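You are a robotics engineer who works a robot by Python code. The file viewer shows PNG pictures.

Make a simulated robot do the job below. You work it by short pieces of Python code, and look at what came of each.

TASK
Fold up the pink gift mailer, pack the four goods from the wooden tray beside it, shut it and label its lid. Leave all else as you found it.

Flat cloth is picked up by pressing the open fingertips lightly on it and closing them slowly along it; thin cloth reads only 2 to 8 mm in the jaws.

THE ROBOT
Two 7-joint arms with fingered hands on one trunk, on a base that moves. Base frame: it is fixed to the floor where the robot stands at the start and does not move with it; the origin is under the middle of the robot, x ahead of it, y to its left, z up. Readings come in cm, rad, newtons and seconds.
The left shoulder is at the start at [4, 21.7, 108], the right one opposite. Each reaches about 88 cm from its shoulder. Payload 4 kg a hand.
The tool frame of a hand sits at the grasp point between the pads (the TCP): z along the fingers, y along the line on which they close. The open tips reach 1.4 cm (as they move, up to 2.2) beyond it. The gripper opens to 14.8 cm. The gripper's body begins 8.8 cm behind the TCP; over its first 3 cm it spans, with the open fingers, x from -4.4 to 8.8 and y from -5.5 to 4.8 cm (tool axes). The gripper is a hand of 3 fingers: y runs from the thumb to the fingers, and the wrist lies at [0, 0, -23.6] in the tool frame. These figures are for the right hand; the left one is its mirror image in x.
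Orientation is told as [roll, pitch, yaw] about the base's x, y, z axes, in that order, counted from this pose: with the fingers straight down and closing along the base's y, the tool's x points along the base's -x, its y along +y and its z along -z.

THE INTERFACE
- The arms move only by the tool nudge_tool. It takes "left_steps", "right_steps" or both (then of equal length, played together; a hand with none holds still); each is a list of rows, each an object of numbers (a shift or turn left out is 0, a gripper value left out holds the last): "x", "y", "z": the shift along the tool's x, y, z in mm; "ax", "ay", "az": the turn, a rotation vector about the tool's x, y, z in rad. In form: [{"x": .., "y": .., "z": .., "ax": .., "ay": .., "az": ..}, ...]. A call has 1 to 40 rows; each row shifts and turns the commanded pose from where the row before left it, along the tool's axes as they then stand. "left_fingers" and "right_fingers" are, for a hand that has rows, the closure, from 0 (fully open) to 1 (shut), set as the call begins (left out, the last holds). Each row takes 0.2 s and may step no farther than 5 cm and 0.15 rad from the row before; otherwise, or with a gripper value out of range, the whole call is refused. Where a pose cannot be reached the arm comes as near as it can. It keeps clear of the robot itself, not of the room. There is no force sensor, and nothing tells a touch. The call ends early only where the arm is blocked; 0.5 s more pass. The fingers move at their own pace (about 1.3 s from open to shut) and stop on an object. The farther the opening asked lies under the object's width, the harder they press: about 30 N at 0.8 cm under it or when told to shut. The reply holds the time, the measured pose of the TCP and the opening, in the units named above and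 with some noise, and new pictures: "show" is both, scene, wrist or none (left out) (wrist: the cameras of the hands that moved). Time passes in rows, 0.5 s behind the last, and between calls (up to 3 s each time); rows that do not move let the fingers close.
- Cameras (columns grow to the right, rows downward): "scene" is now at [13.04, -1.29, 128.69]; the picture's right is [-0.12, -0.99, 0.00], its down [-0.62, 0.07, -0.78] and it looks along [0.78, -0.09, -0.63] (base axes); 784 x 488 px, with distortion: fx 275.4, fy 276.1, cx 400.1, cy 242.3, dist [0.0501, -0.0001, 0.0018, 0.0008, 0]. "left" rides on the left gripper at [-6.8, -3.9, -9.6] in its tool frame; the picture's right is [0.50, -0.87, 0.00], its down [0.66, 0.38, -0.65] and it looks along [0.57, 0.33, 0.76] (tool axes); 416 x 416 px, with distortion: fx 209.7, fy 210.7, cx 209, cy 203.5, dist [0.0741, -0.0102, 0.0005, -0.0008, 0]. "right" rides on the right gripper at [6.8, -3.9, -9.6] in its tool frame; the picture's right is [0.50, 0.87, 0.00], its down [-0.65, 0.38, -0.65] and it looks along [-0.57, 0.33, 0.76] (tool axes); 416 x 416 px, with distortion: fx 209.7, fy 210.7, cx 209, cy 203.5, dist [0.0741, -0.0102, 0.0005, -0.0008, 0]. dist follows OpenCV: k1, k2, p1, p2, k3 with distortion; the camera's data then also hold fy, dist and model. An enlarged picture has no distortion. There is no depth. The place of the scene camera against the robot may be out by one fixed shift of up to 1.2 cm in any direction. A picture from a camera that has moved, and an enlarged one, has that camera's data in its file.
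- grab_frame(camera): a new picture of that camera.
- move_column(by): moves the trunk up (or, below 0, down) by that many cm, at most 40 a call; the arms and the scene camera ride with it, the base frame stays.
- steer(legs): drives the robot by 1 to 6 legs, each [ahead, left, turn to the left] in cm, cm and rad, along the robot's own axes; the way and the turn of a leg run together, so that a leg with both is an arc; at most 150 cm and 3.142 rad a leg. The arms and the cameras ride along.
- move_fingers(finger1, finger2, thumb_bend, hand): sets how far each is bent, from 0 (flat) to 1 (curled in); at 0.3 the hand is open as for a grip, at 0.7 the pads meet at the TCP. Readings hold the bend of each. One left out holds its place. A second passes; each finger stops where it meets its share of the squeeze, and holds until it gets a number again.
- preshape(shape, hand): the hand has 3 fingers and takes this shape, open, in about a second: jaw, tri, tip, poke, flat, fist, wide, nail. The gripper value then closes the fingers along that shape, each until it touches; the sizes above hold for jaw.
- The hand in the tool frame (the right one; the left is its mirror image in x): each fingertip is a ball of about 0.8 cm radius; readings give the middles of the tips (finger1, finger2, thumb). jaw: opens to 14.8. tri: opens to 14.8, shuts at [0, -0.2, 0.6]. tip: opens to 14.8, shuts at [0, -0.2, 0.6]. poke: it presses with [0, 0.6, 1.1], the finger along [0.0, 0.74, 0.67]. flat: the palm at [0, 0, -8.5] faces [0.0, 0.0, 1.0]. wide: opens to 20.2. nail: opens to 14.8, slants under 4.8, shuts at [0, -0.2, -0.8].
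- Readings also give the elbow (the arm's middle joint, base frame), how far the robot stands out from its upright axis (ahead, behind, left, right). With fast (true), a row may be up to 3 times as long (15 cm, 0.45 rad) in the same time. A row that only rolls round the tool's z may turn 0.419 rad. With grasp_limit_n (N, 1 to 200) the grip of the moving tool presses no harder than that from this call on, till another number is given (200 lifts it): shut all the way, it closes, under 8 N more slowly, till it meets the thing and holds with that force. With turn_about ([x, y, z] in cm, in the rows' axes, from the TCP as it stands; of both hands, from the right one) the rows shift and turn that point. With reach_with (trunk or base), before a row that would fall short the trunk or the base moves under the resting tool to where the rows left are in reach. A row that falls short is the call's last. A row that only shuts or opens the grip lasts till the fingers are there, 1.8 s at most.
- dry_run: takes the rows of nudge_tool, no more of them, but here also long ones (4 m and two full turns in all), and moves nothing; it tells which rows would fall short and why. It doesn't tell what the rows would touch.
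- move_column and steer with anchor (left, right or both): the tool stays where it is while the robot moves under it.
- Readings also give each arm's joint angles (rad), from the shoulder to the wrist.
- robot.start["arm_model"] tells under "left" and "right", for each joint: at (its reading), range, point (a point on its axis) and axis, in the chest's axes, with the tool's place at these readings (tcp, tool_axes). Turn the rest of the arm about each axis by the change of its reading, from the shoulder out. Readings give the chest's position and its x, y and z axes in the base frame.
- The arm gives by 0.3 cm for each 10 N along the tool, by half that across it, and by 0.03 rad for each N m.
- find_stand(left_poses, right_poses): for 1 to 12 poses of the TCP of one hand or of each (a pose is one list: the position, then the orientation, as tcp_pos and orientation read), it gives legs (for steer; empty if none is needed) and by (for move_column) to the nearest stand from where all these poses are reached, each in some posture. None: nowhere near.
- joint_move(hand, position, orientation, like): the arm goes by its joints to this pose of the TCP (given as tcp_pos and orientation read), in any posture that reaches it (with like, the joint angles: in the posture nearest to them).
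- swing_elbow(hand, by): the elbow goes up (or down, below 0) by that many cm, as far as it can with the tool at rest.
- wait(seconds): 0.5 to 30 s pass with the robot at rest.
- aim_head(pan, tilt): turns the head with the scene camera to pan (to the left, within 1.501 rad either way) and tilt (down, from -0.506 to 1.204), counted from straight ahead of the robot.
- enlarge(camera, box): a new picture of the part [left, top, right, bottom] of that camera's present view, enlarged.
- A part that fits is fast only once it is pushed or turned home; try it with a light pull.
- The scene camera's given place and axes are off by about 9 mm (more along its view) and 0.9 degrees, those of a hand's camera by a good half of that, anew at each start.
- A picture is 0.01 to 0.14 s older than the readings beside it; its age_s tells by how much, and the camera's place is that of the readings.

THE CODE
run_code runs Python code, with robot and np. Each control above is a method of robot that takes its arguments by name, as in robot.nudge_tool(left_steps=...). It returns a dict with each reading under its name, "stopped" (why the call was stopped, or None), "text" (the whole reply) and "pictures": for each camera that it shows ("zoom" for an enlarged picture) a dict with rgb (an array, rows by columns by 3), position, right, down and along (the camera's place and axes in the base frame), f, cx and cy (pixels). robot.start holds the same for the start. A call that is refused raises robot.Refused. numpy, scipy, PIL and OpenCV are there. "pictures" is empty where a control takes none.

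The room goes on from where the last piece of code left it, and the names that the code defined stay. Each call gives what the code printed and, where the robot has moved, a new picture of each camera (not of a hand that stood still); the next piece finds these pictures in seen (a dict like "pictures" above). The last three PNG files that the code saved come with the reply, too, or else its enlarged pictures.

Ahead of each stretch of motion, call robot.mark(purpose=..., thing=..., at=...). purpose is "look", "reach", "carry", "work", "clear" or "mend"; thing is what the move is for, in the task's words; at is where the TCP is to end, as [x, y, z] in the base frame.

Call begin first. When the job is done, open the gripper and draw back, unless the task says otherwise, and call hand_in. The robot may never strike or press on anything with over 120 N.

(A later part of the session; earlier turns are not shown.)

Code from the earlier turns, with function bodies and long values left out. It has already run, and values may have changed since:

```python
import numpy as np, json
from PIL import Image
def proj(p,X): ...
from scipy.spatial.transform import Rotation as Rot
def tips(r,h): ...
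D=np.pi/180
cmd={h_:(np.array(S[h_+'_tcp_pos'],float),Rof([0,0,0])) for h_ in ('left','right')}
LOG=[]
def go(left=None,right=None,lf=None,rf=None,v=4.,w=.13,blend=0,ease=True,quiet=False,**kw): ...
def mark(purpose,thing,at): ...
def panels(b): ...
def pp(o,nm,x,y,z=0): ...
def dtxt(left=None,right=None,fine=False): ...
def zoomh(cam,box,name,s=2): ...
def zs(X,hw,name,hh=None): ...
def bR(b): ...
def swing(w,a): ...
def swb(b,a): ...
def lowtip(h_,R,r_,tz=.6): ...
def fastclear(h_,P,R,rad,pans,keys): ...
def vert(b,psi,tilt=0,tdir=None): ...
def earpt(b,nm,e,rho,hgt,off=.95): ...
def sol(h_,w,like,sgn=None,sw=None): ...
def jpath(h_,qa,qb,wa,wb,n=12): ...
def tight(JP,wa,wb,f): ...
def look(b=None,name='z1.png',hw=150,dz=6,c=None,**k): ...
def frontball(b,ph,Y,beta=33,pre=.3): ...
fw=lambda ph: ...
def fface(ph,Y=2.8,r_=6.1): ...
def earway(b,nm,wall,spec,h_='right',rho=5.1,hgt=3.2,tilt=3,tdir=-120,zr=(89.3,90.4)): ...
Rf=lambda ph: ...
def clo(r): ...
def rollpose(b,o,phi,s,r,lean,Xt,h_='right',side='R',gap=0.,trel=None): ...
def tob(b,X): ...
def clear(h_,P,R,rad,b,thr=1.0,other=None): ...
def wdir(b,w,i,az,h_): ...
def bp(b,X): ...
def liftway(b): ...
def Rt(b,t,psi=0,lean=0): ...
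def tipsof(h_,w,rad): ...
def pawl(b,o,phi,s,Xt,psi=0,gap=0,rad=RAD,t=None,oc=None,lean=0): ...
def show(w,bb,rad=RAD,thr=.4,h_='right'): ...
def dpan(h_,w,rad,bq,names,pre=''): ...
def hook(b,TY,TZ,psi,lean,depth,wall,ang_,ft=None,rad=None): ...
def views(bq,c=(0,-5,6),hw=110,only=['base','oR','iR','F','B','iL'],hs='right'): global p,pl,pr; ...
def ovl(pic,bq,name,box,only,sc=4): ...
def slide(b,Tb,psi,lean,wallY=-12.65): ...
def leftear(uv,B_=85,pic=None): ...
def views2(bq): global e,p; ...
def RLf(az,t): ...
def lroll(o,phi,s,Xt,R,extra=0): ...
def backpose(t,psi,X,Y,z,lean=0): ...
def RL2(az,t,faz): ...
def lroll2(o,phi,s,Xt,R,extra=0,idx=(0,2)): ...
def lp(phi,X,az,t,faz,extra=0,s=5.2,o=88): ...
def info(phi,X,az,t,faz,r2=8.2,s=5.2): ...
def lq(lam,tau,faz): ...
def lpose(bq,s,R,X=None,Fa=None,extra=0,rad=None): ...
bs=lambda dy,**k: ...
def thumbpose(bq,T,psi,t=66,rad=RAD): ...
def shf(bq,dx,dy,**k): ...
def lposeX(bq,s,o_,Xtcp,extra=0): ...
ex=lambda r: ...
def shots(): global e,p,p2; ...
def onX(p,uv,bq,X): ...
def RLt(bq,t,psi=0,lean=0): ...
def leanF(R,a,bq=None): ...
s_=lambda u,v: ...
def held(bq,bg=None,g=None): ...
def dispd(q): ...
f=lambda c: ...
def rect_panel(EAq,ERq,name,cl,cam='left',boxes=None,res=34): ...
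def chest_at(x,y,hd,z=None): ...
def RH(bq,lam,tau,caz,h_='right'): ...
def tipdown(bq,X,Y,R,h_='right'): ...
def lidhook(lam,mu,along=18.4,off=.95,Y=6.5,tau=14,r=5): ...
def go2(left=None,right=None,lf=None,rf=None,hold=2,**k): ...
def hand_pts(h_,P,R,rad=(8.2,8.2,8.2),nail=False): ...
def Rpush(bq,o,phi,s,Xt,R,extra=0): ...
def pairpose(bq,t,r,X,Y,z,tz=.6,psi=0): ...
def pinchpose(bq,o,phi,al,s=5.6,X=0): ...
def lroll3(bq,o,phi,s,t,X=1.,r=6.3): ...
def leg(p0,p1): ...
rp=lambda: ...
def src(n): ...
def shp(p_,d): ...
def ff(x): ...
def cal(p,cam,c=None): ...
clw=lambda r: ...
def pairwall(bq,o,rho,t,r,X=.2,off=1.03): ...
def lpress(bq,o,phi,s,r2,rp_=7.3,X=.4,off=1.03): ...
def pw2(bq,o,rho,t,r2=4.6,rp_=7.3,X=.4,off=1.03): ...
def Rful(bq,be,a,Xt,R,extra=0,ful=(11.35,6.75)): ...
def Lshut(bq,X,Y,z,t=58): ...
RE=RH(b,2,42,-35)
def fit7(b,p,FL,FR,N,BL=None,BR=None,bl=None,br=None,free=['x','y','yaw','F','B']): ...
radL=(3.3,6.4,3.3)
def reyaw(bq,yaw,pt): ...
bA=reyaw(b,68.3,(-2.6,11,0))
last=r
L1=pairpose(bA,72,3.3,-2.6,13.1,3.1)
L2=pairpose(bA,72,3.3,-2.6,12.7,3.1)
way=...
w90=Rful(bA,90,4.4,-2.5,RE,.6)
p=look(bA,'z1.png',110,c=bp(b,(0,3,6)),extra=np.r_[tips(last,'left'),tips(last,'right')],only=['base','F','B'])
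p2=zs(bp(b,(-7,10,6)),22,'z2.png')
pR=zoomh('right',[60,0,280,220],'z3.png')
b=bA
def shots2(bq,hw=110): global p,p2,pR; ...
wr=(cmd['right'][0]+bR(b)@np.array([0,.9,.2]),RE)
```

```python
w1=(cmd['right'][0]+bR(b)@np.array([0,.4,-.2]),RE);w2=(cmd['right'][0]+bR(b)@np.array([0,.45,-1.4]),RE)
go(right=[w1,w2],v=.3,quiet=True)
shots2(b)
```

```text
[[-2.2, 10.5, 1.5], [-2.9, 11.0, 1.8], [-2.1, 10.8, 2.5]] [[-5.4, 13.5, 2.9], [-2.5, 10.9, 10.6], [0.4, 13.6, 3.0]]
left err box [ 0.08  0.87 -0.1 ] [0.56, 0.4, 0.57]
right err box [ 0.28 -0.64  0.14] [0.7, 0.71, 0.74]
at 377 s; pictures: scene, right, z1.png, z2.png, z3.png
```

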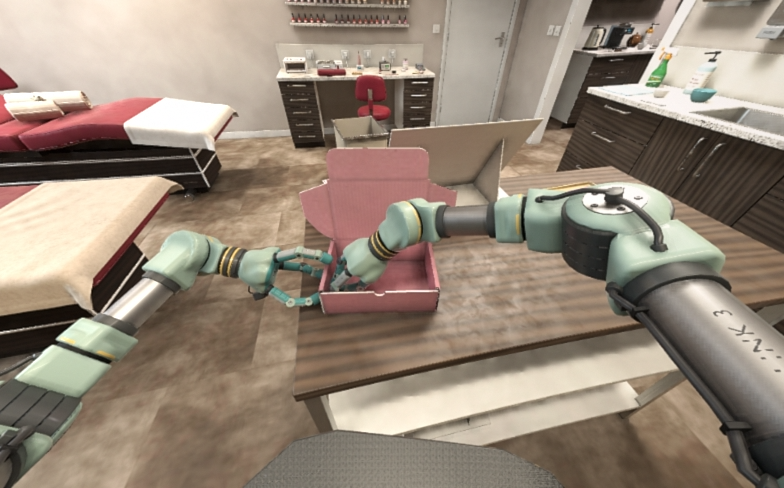

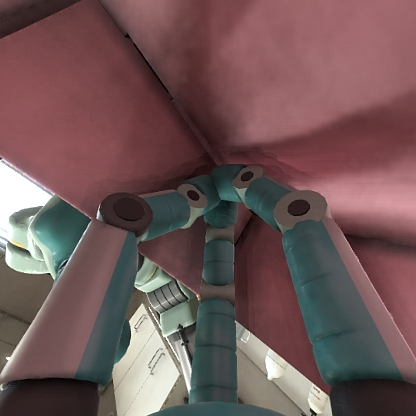

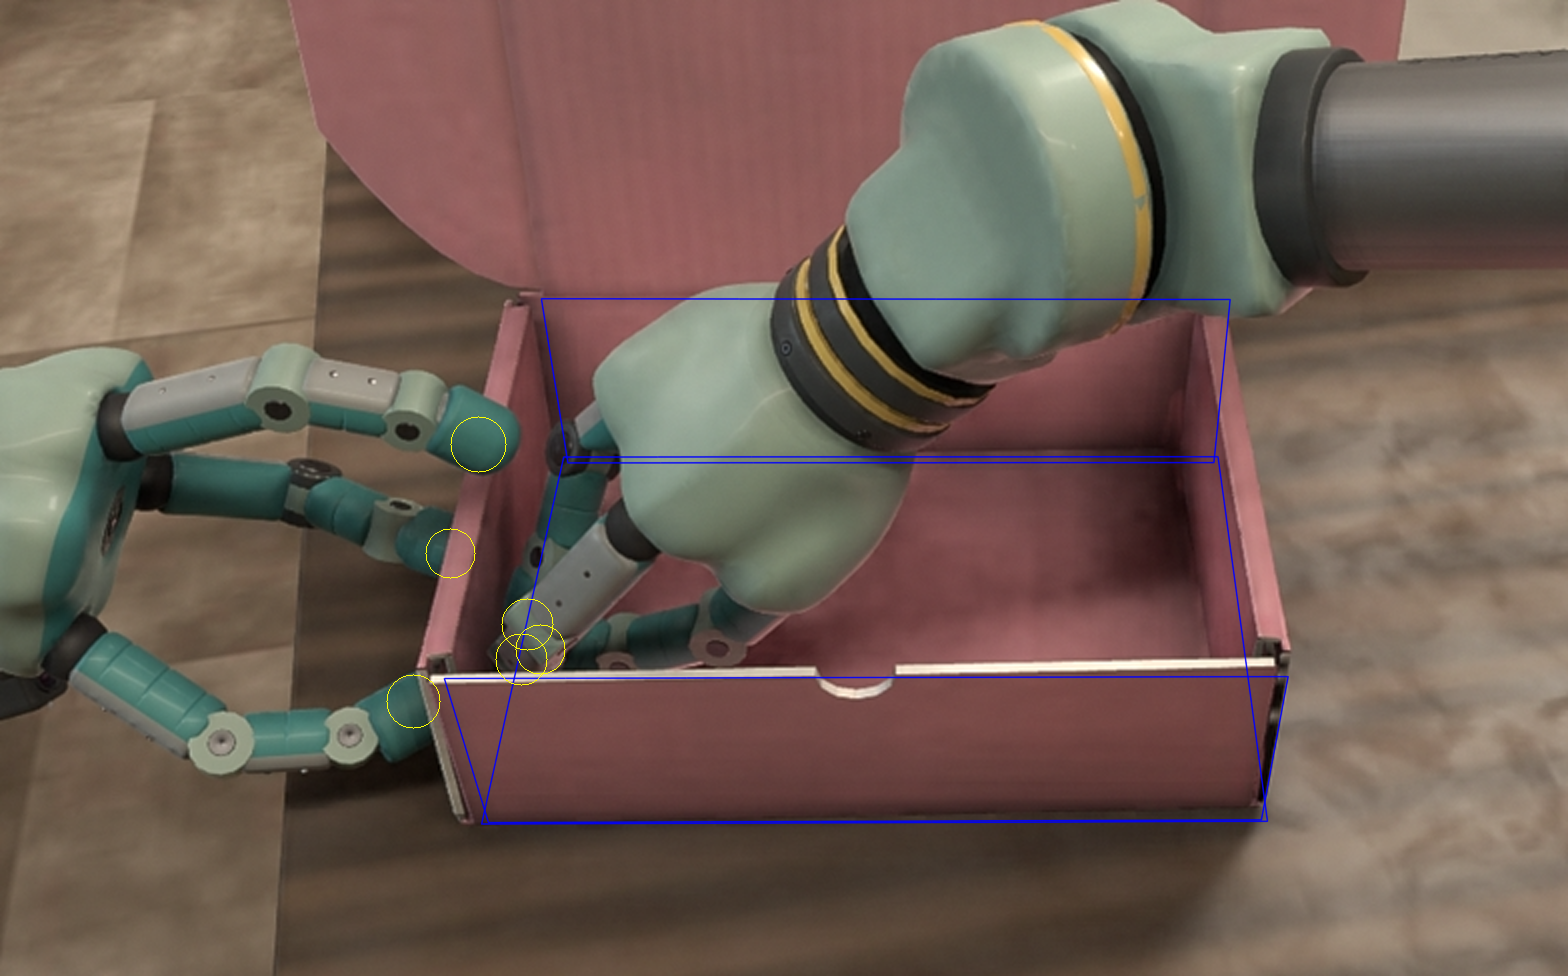

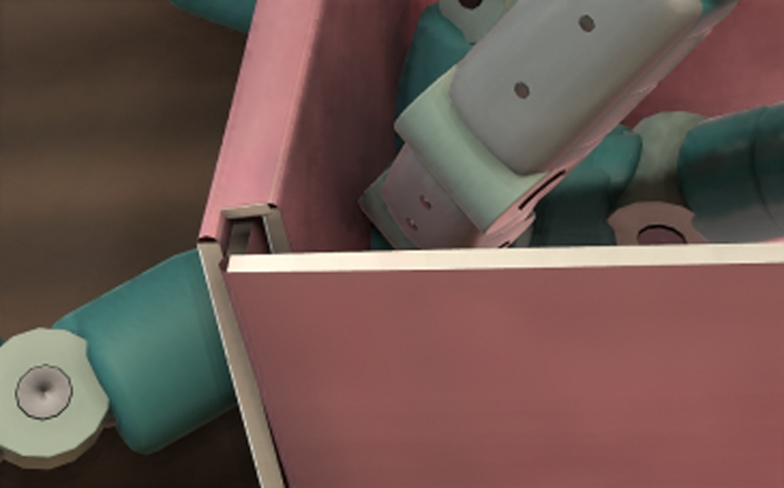

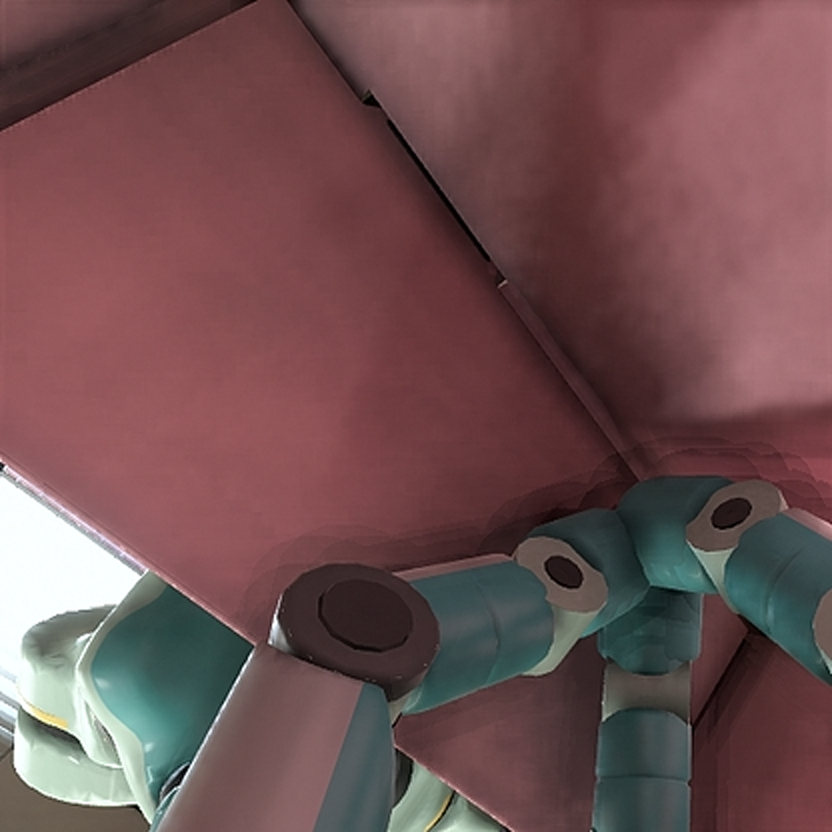

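```python
zoomh('right',[105,15,195,105],'z1.png')
pa=zs(bp(b,(2,-11,1)),22,'z2.png');Image.fromarray(np.clip(pa['rgb']*1.6,0,255).astype(np.uint8)).save('z2.png')
pb=zs(bp(b,(-7,-11.5,6.5)),22,'z3.png')
print(LOG[-1]['text'][:200]);print([l for r_ in LOG[-4:] for l in r_['text'].split('\n') if 'click' in l.lower() or 'hear' in l.lower()])
```

```text
clock: 377.2
left_tcp_pos: [46.89, -3.76, 91.05]
left_orientation: [0.962, 0.963, -2.464]
left_finger_gap: 4.26
left_shape: fingers
left_bend: [0.56, 0.4, 0.57]
left_fingertips: [[-2.9, 1.68, 0.69], [
[]
at 377 s; pictures: z1.png, z2.png, z3.png
```

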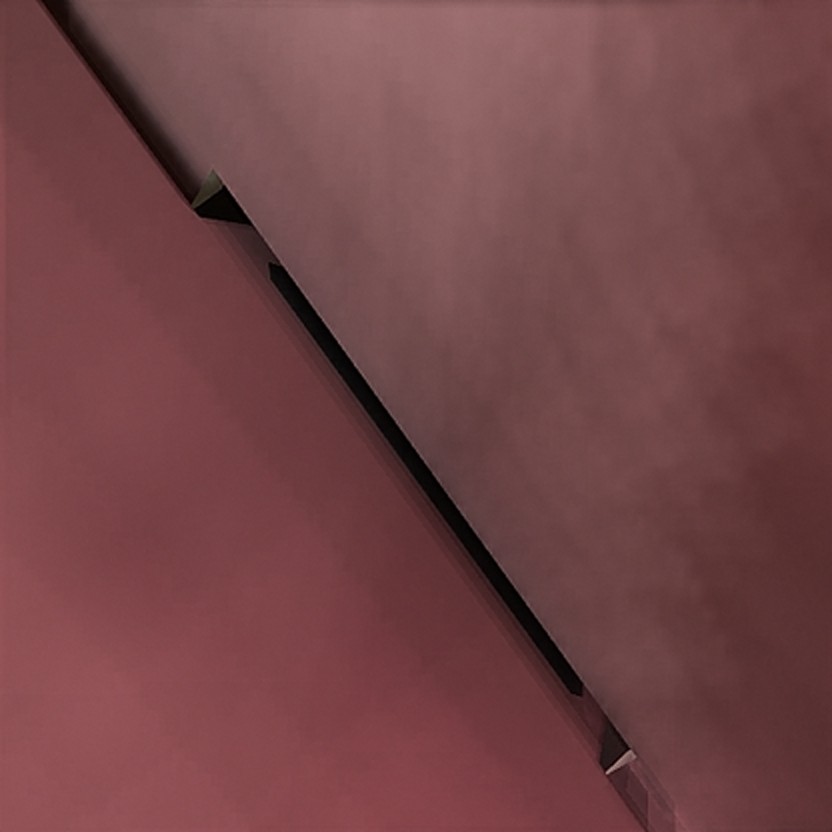

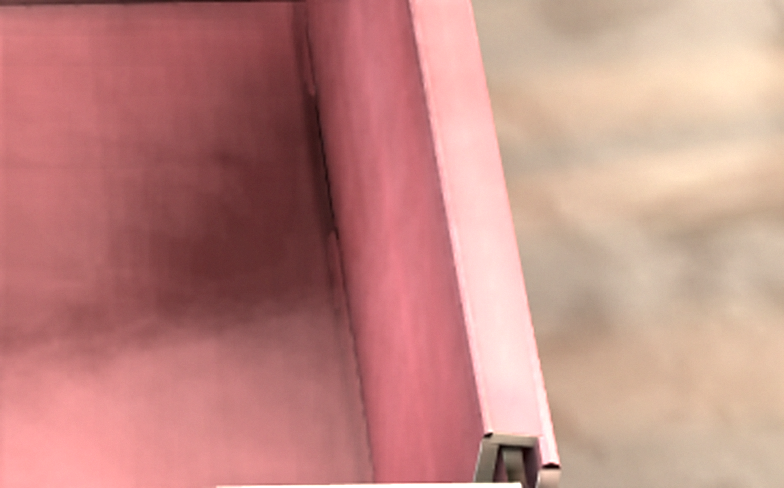

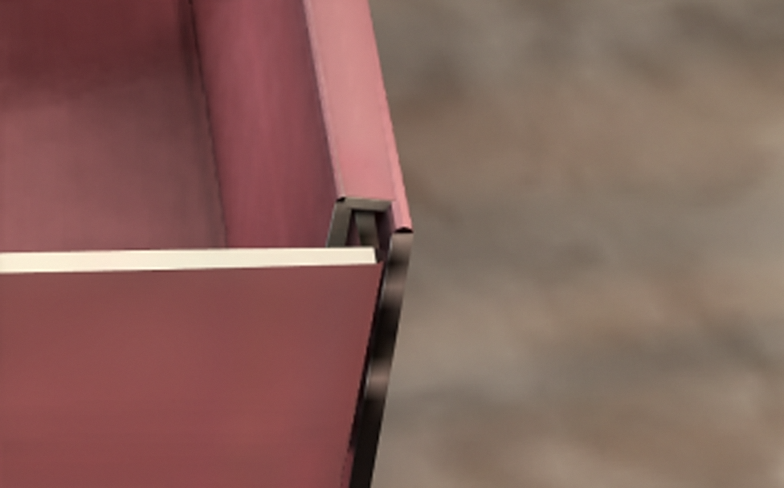

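```python
mark('work','pink gift mailer',cmd['left'][0])
r=robot.move_fingers(finger1=.565,finger2=.66,thumb_bend=.565,hand='left');last=r
shots2(b)
zoomh('right',[105,15,195,105],'z3.png')
```

```text
[[-2.2, 10.5, 1.4], [-2.9, 10.9, 1.8], [-2.2, 11.0, 2.3]] [[-5.5, 13.6, 3.0], [-2.6, 11.6, 7.7], [0.4, 13.8, 3.3]]
left err box [0.03 0.82 0.14] [0.55, 0.56, 0.52]
right err box [ 0.24 -0.62  0.09] [0.7, 0.71, 0.74]
at 379 s; pictures: scene, z1.png, z2.png, z3.png
```

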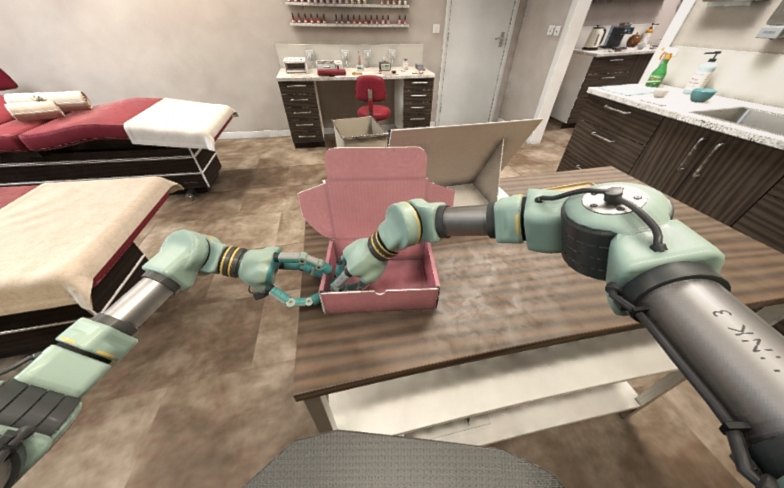

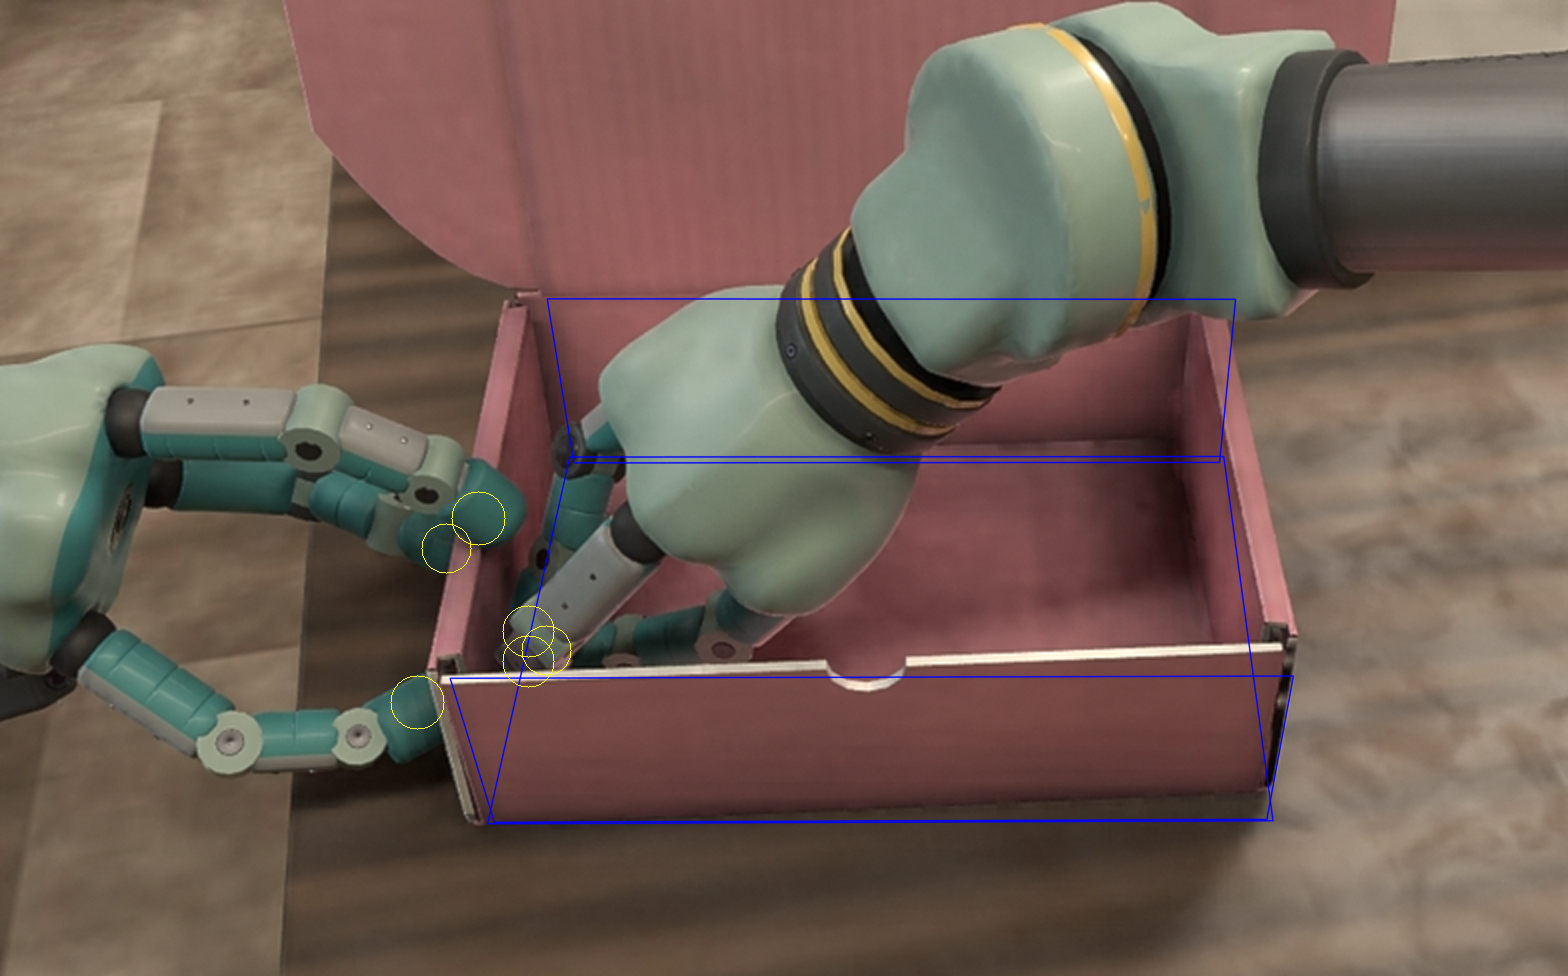

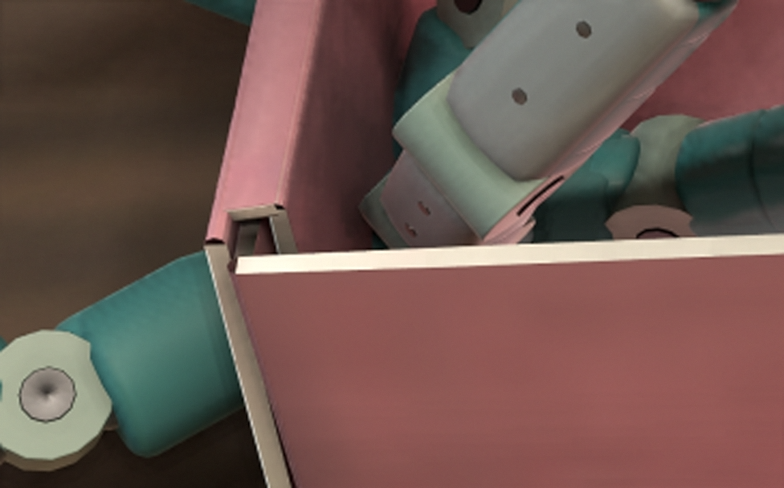

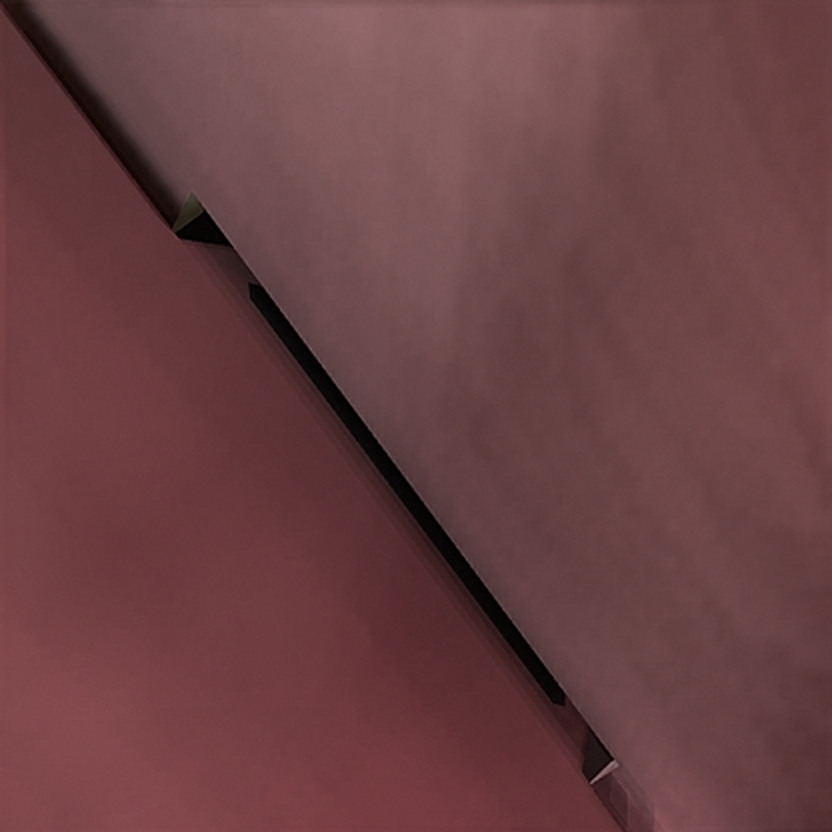

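```python
wr=(cmd['right'][0]+bR(b)@np.array([0,-1.0,.1]),RE);wr2=(cmd['right'][0]+bR(b)@np.array([.3,-2.4,1.2]),RE)
wl=(cmd['left'][0]+bR(b)@np.array([0,.55,-.5]),cmd['left'][1])
go(left=[wl],right=[wr],v=.3,quiet=True)
mark('clear','pink gift mailer',wr2[0])
go(right=[wr2],v=.6,quiet=True)
shots2(b)
u,v=proj(cal(robot.grab_frame(camera='right')['pictures']['right'],'right'),bp(b,(4.03,11.4,0)))[0];print(u,v)
zoomh('right',[int(u-50),max(0,int(v-50)),int(u+50),max(0,int(v-50))+100],'z3.png')
```

```text
[[-2.1, 8.8, 2.5], [-2.9, 9.1, 3.0], [-2.1, 9.4, 3.4]] [[-5.7, 13.2, 2.6], [-2.6, 11.6, 6.8], [0.1, 13.2, 2.9]]
left err box [ 0.1  -0.02  0.19] [0.54, 0.59, 0.58]
right err box [-0.09  0.06  0.02] [0.7, 0.71, 0.72]
155.20934588351435 66.23187372109089
at 382 s; pictures: scene, right, left, z1.png, z2.png, z3.png
```

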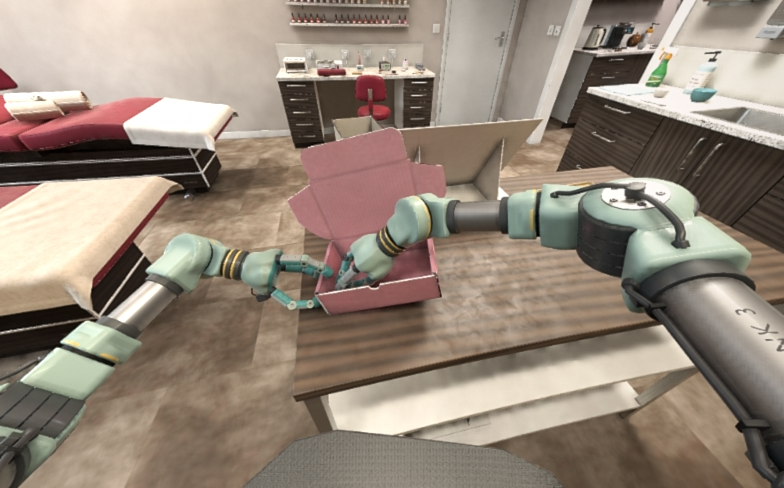

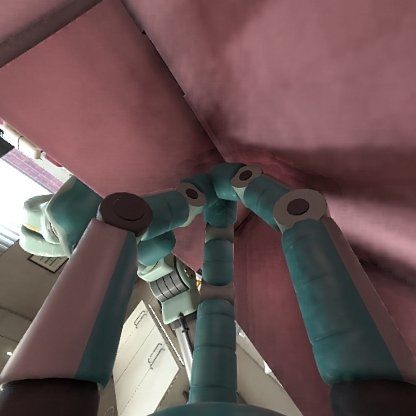

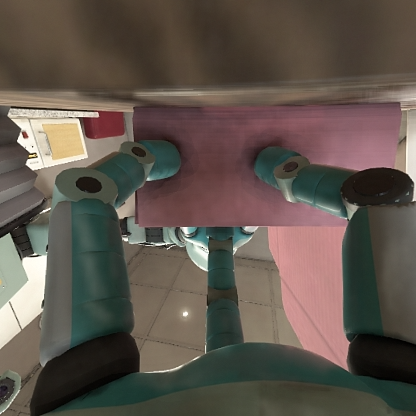

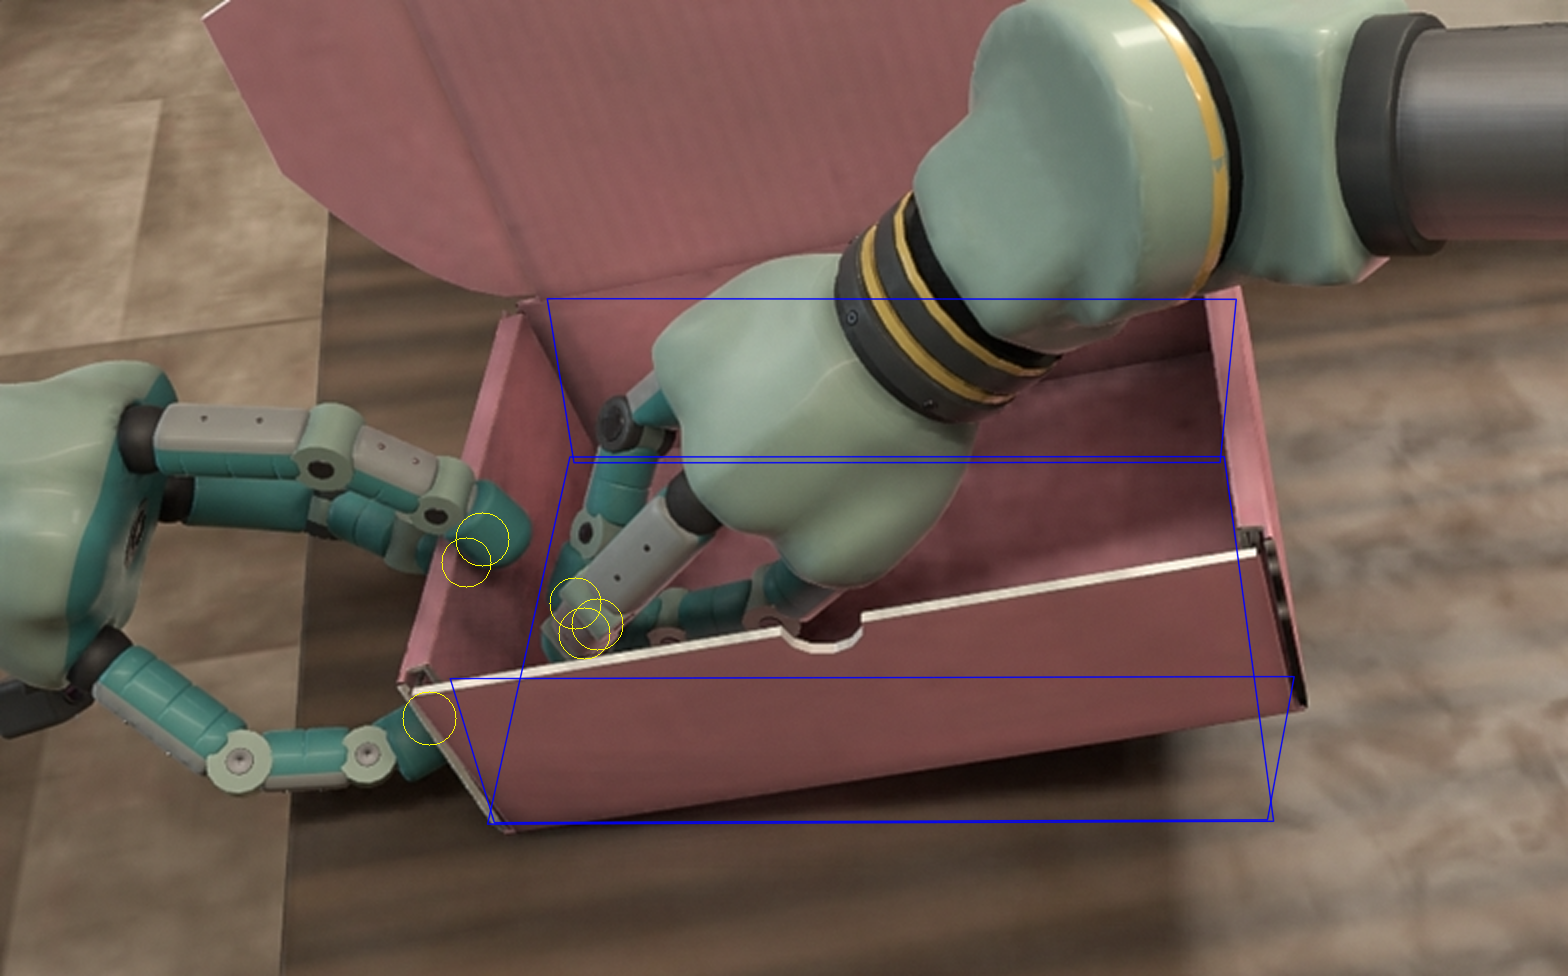

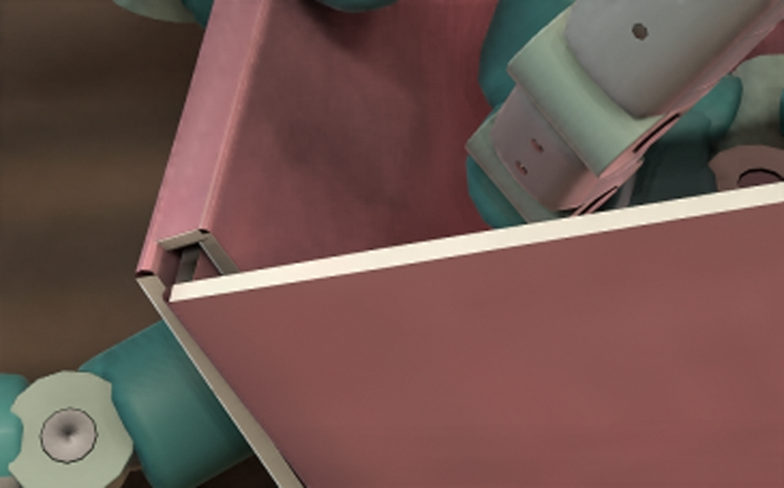

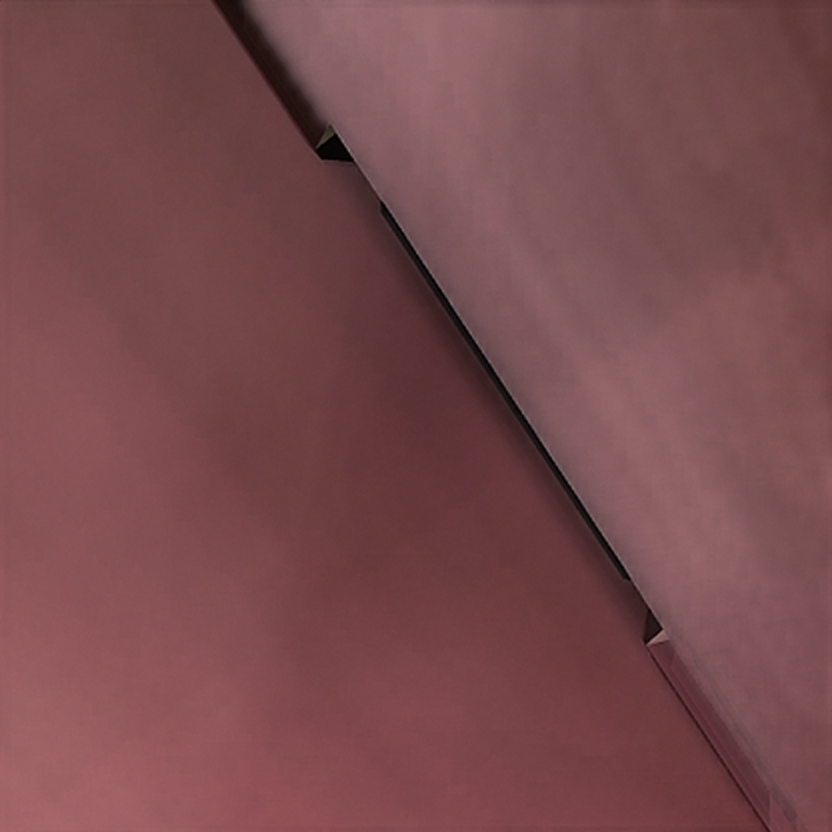

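```python
bt=fit7(dict(b,roll=-10),p,(411,691),(1256,552),(821,622),(521,302),None,(508,833),(1303,708),free=['x','y','z','yaw','roll','F'])
print(np.round([tob(b,pp(panels(bt),'base',x,y,-.15)) for x in(-7.68,7.68) for y in (11.7,-11.7)],2))
print(clear('right',*cmd['right'],(1,1,1),dict(bt,oL=90,iL=180,sL=85),1.5))
```

```text
{'x': 60.79, 'y': -7.12, 'z': 89.46, 'yaw': 67.98, 'roll': -14.16, 'F': 86.71} res [-0.3  0.2  0.6 -0.9 -0.5  0.5 -0.9 -0.9  2.  -0.3 -0.9  1.3]
[[ -8.12  10.82   0.16]
 [ -8.24 -11.87   5.88]
 [  7.24  10.74   0.16]
 [  7.12 -11.95   5.88]]
{'base': ('f0p', 0.07), 'F': ('f1p', 1.37), 'B': ('cam', 0.71), 'eFL': ('f1t', 0.84), 'oL': ('f1t', 0.72), 'iL': ('f1t', -0.03), 'lid': ('cam', 1.34)}
at 382 s; pictures: none, as the robot has not moved
```

```python
def rotabout(w,P0,axis,deg):
    Q=Rot.from_rotvec(np.array(axis)/np.linalg.norm(axis)*deg*D).as_matrix();return (P0+Q@(w[0]-P0),Q@w[1])
P0=bp(b,(0,10.8,0))
wayL=[rotabout(cmd['left'],P0,bR(b)[:,0],a) for a in (5,10,14.3)]
wr=(cmd['right'][0]+bR(b)@np.array([.2,-2.0,3.6]),RE)
print(dtxt(left=wayL),np.round(tob(b,wayL[-1][0]),1),clear('right',*wr,(1,1,1),None,2,other=(*wayL[-1],(3.3,2.6,3.3))))
mark('mend','pink gift mailer',wayL[-1][0])
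go(left=wayL,right=[wr],v=.8,w=.05,quiet=True)
mark('clear','pink gift mailer',wayL[-1][0])
r=robot.move_fingers(finger1=.565,finger2=.42,thumb_bend=.565,hand='left');last=r
shots2(b)
```

```text
every row is in reach [-2.6 12.2  4.8] {'hand': ('f1t', 0.94)}
[[-1.8, 6.8, 6.0], [-2.6, 7.1, 6.5], [-1.8, 7.4, 6.9]] [[-5.5, 12.5, 2.9], [-2.5, 8.3, 9.2], [0.1, 12.4, 3.1]]
left err box [ 0.02 -0.04 -0.15] [0.56, 0.42, 0.57]
right err box [-0.    0.05 -0.12] [0.7, 0.71, 0.72]
at 385 s; pictures: scene, right, left, z1.png, z2.png, z3.png
```

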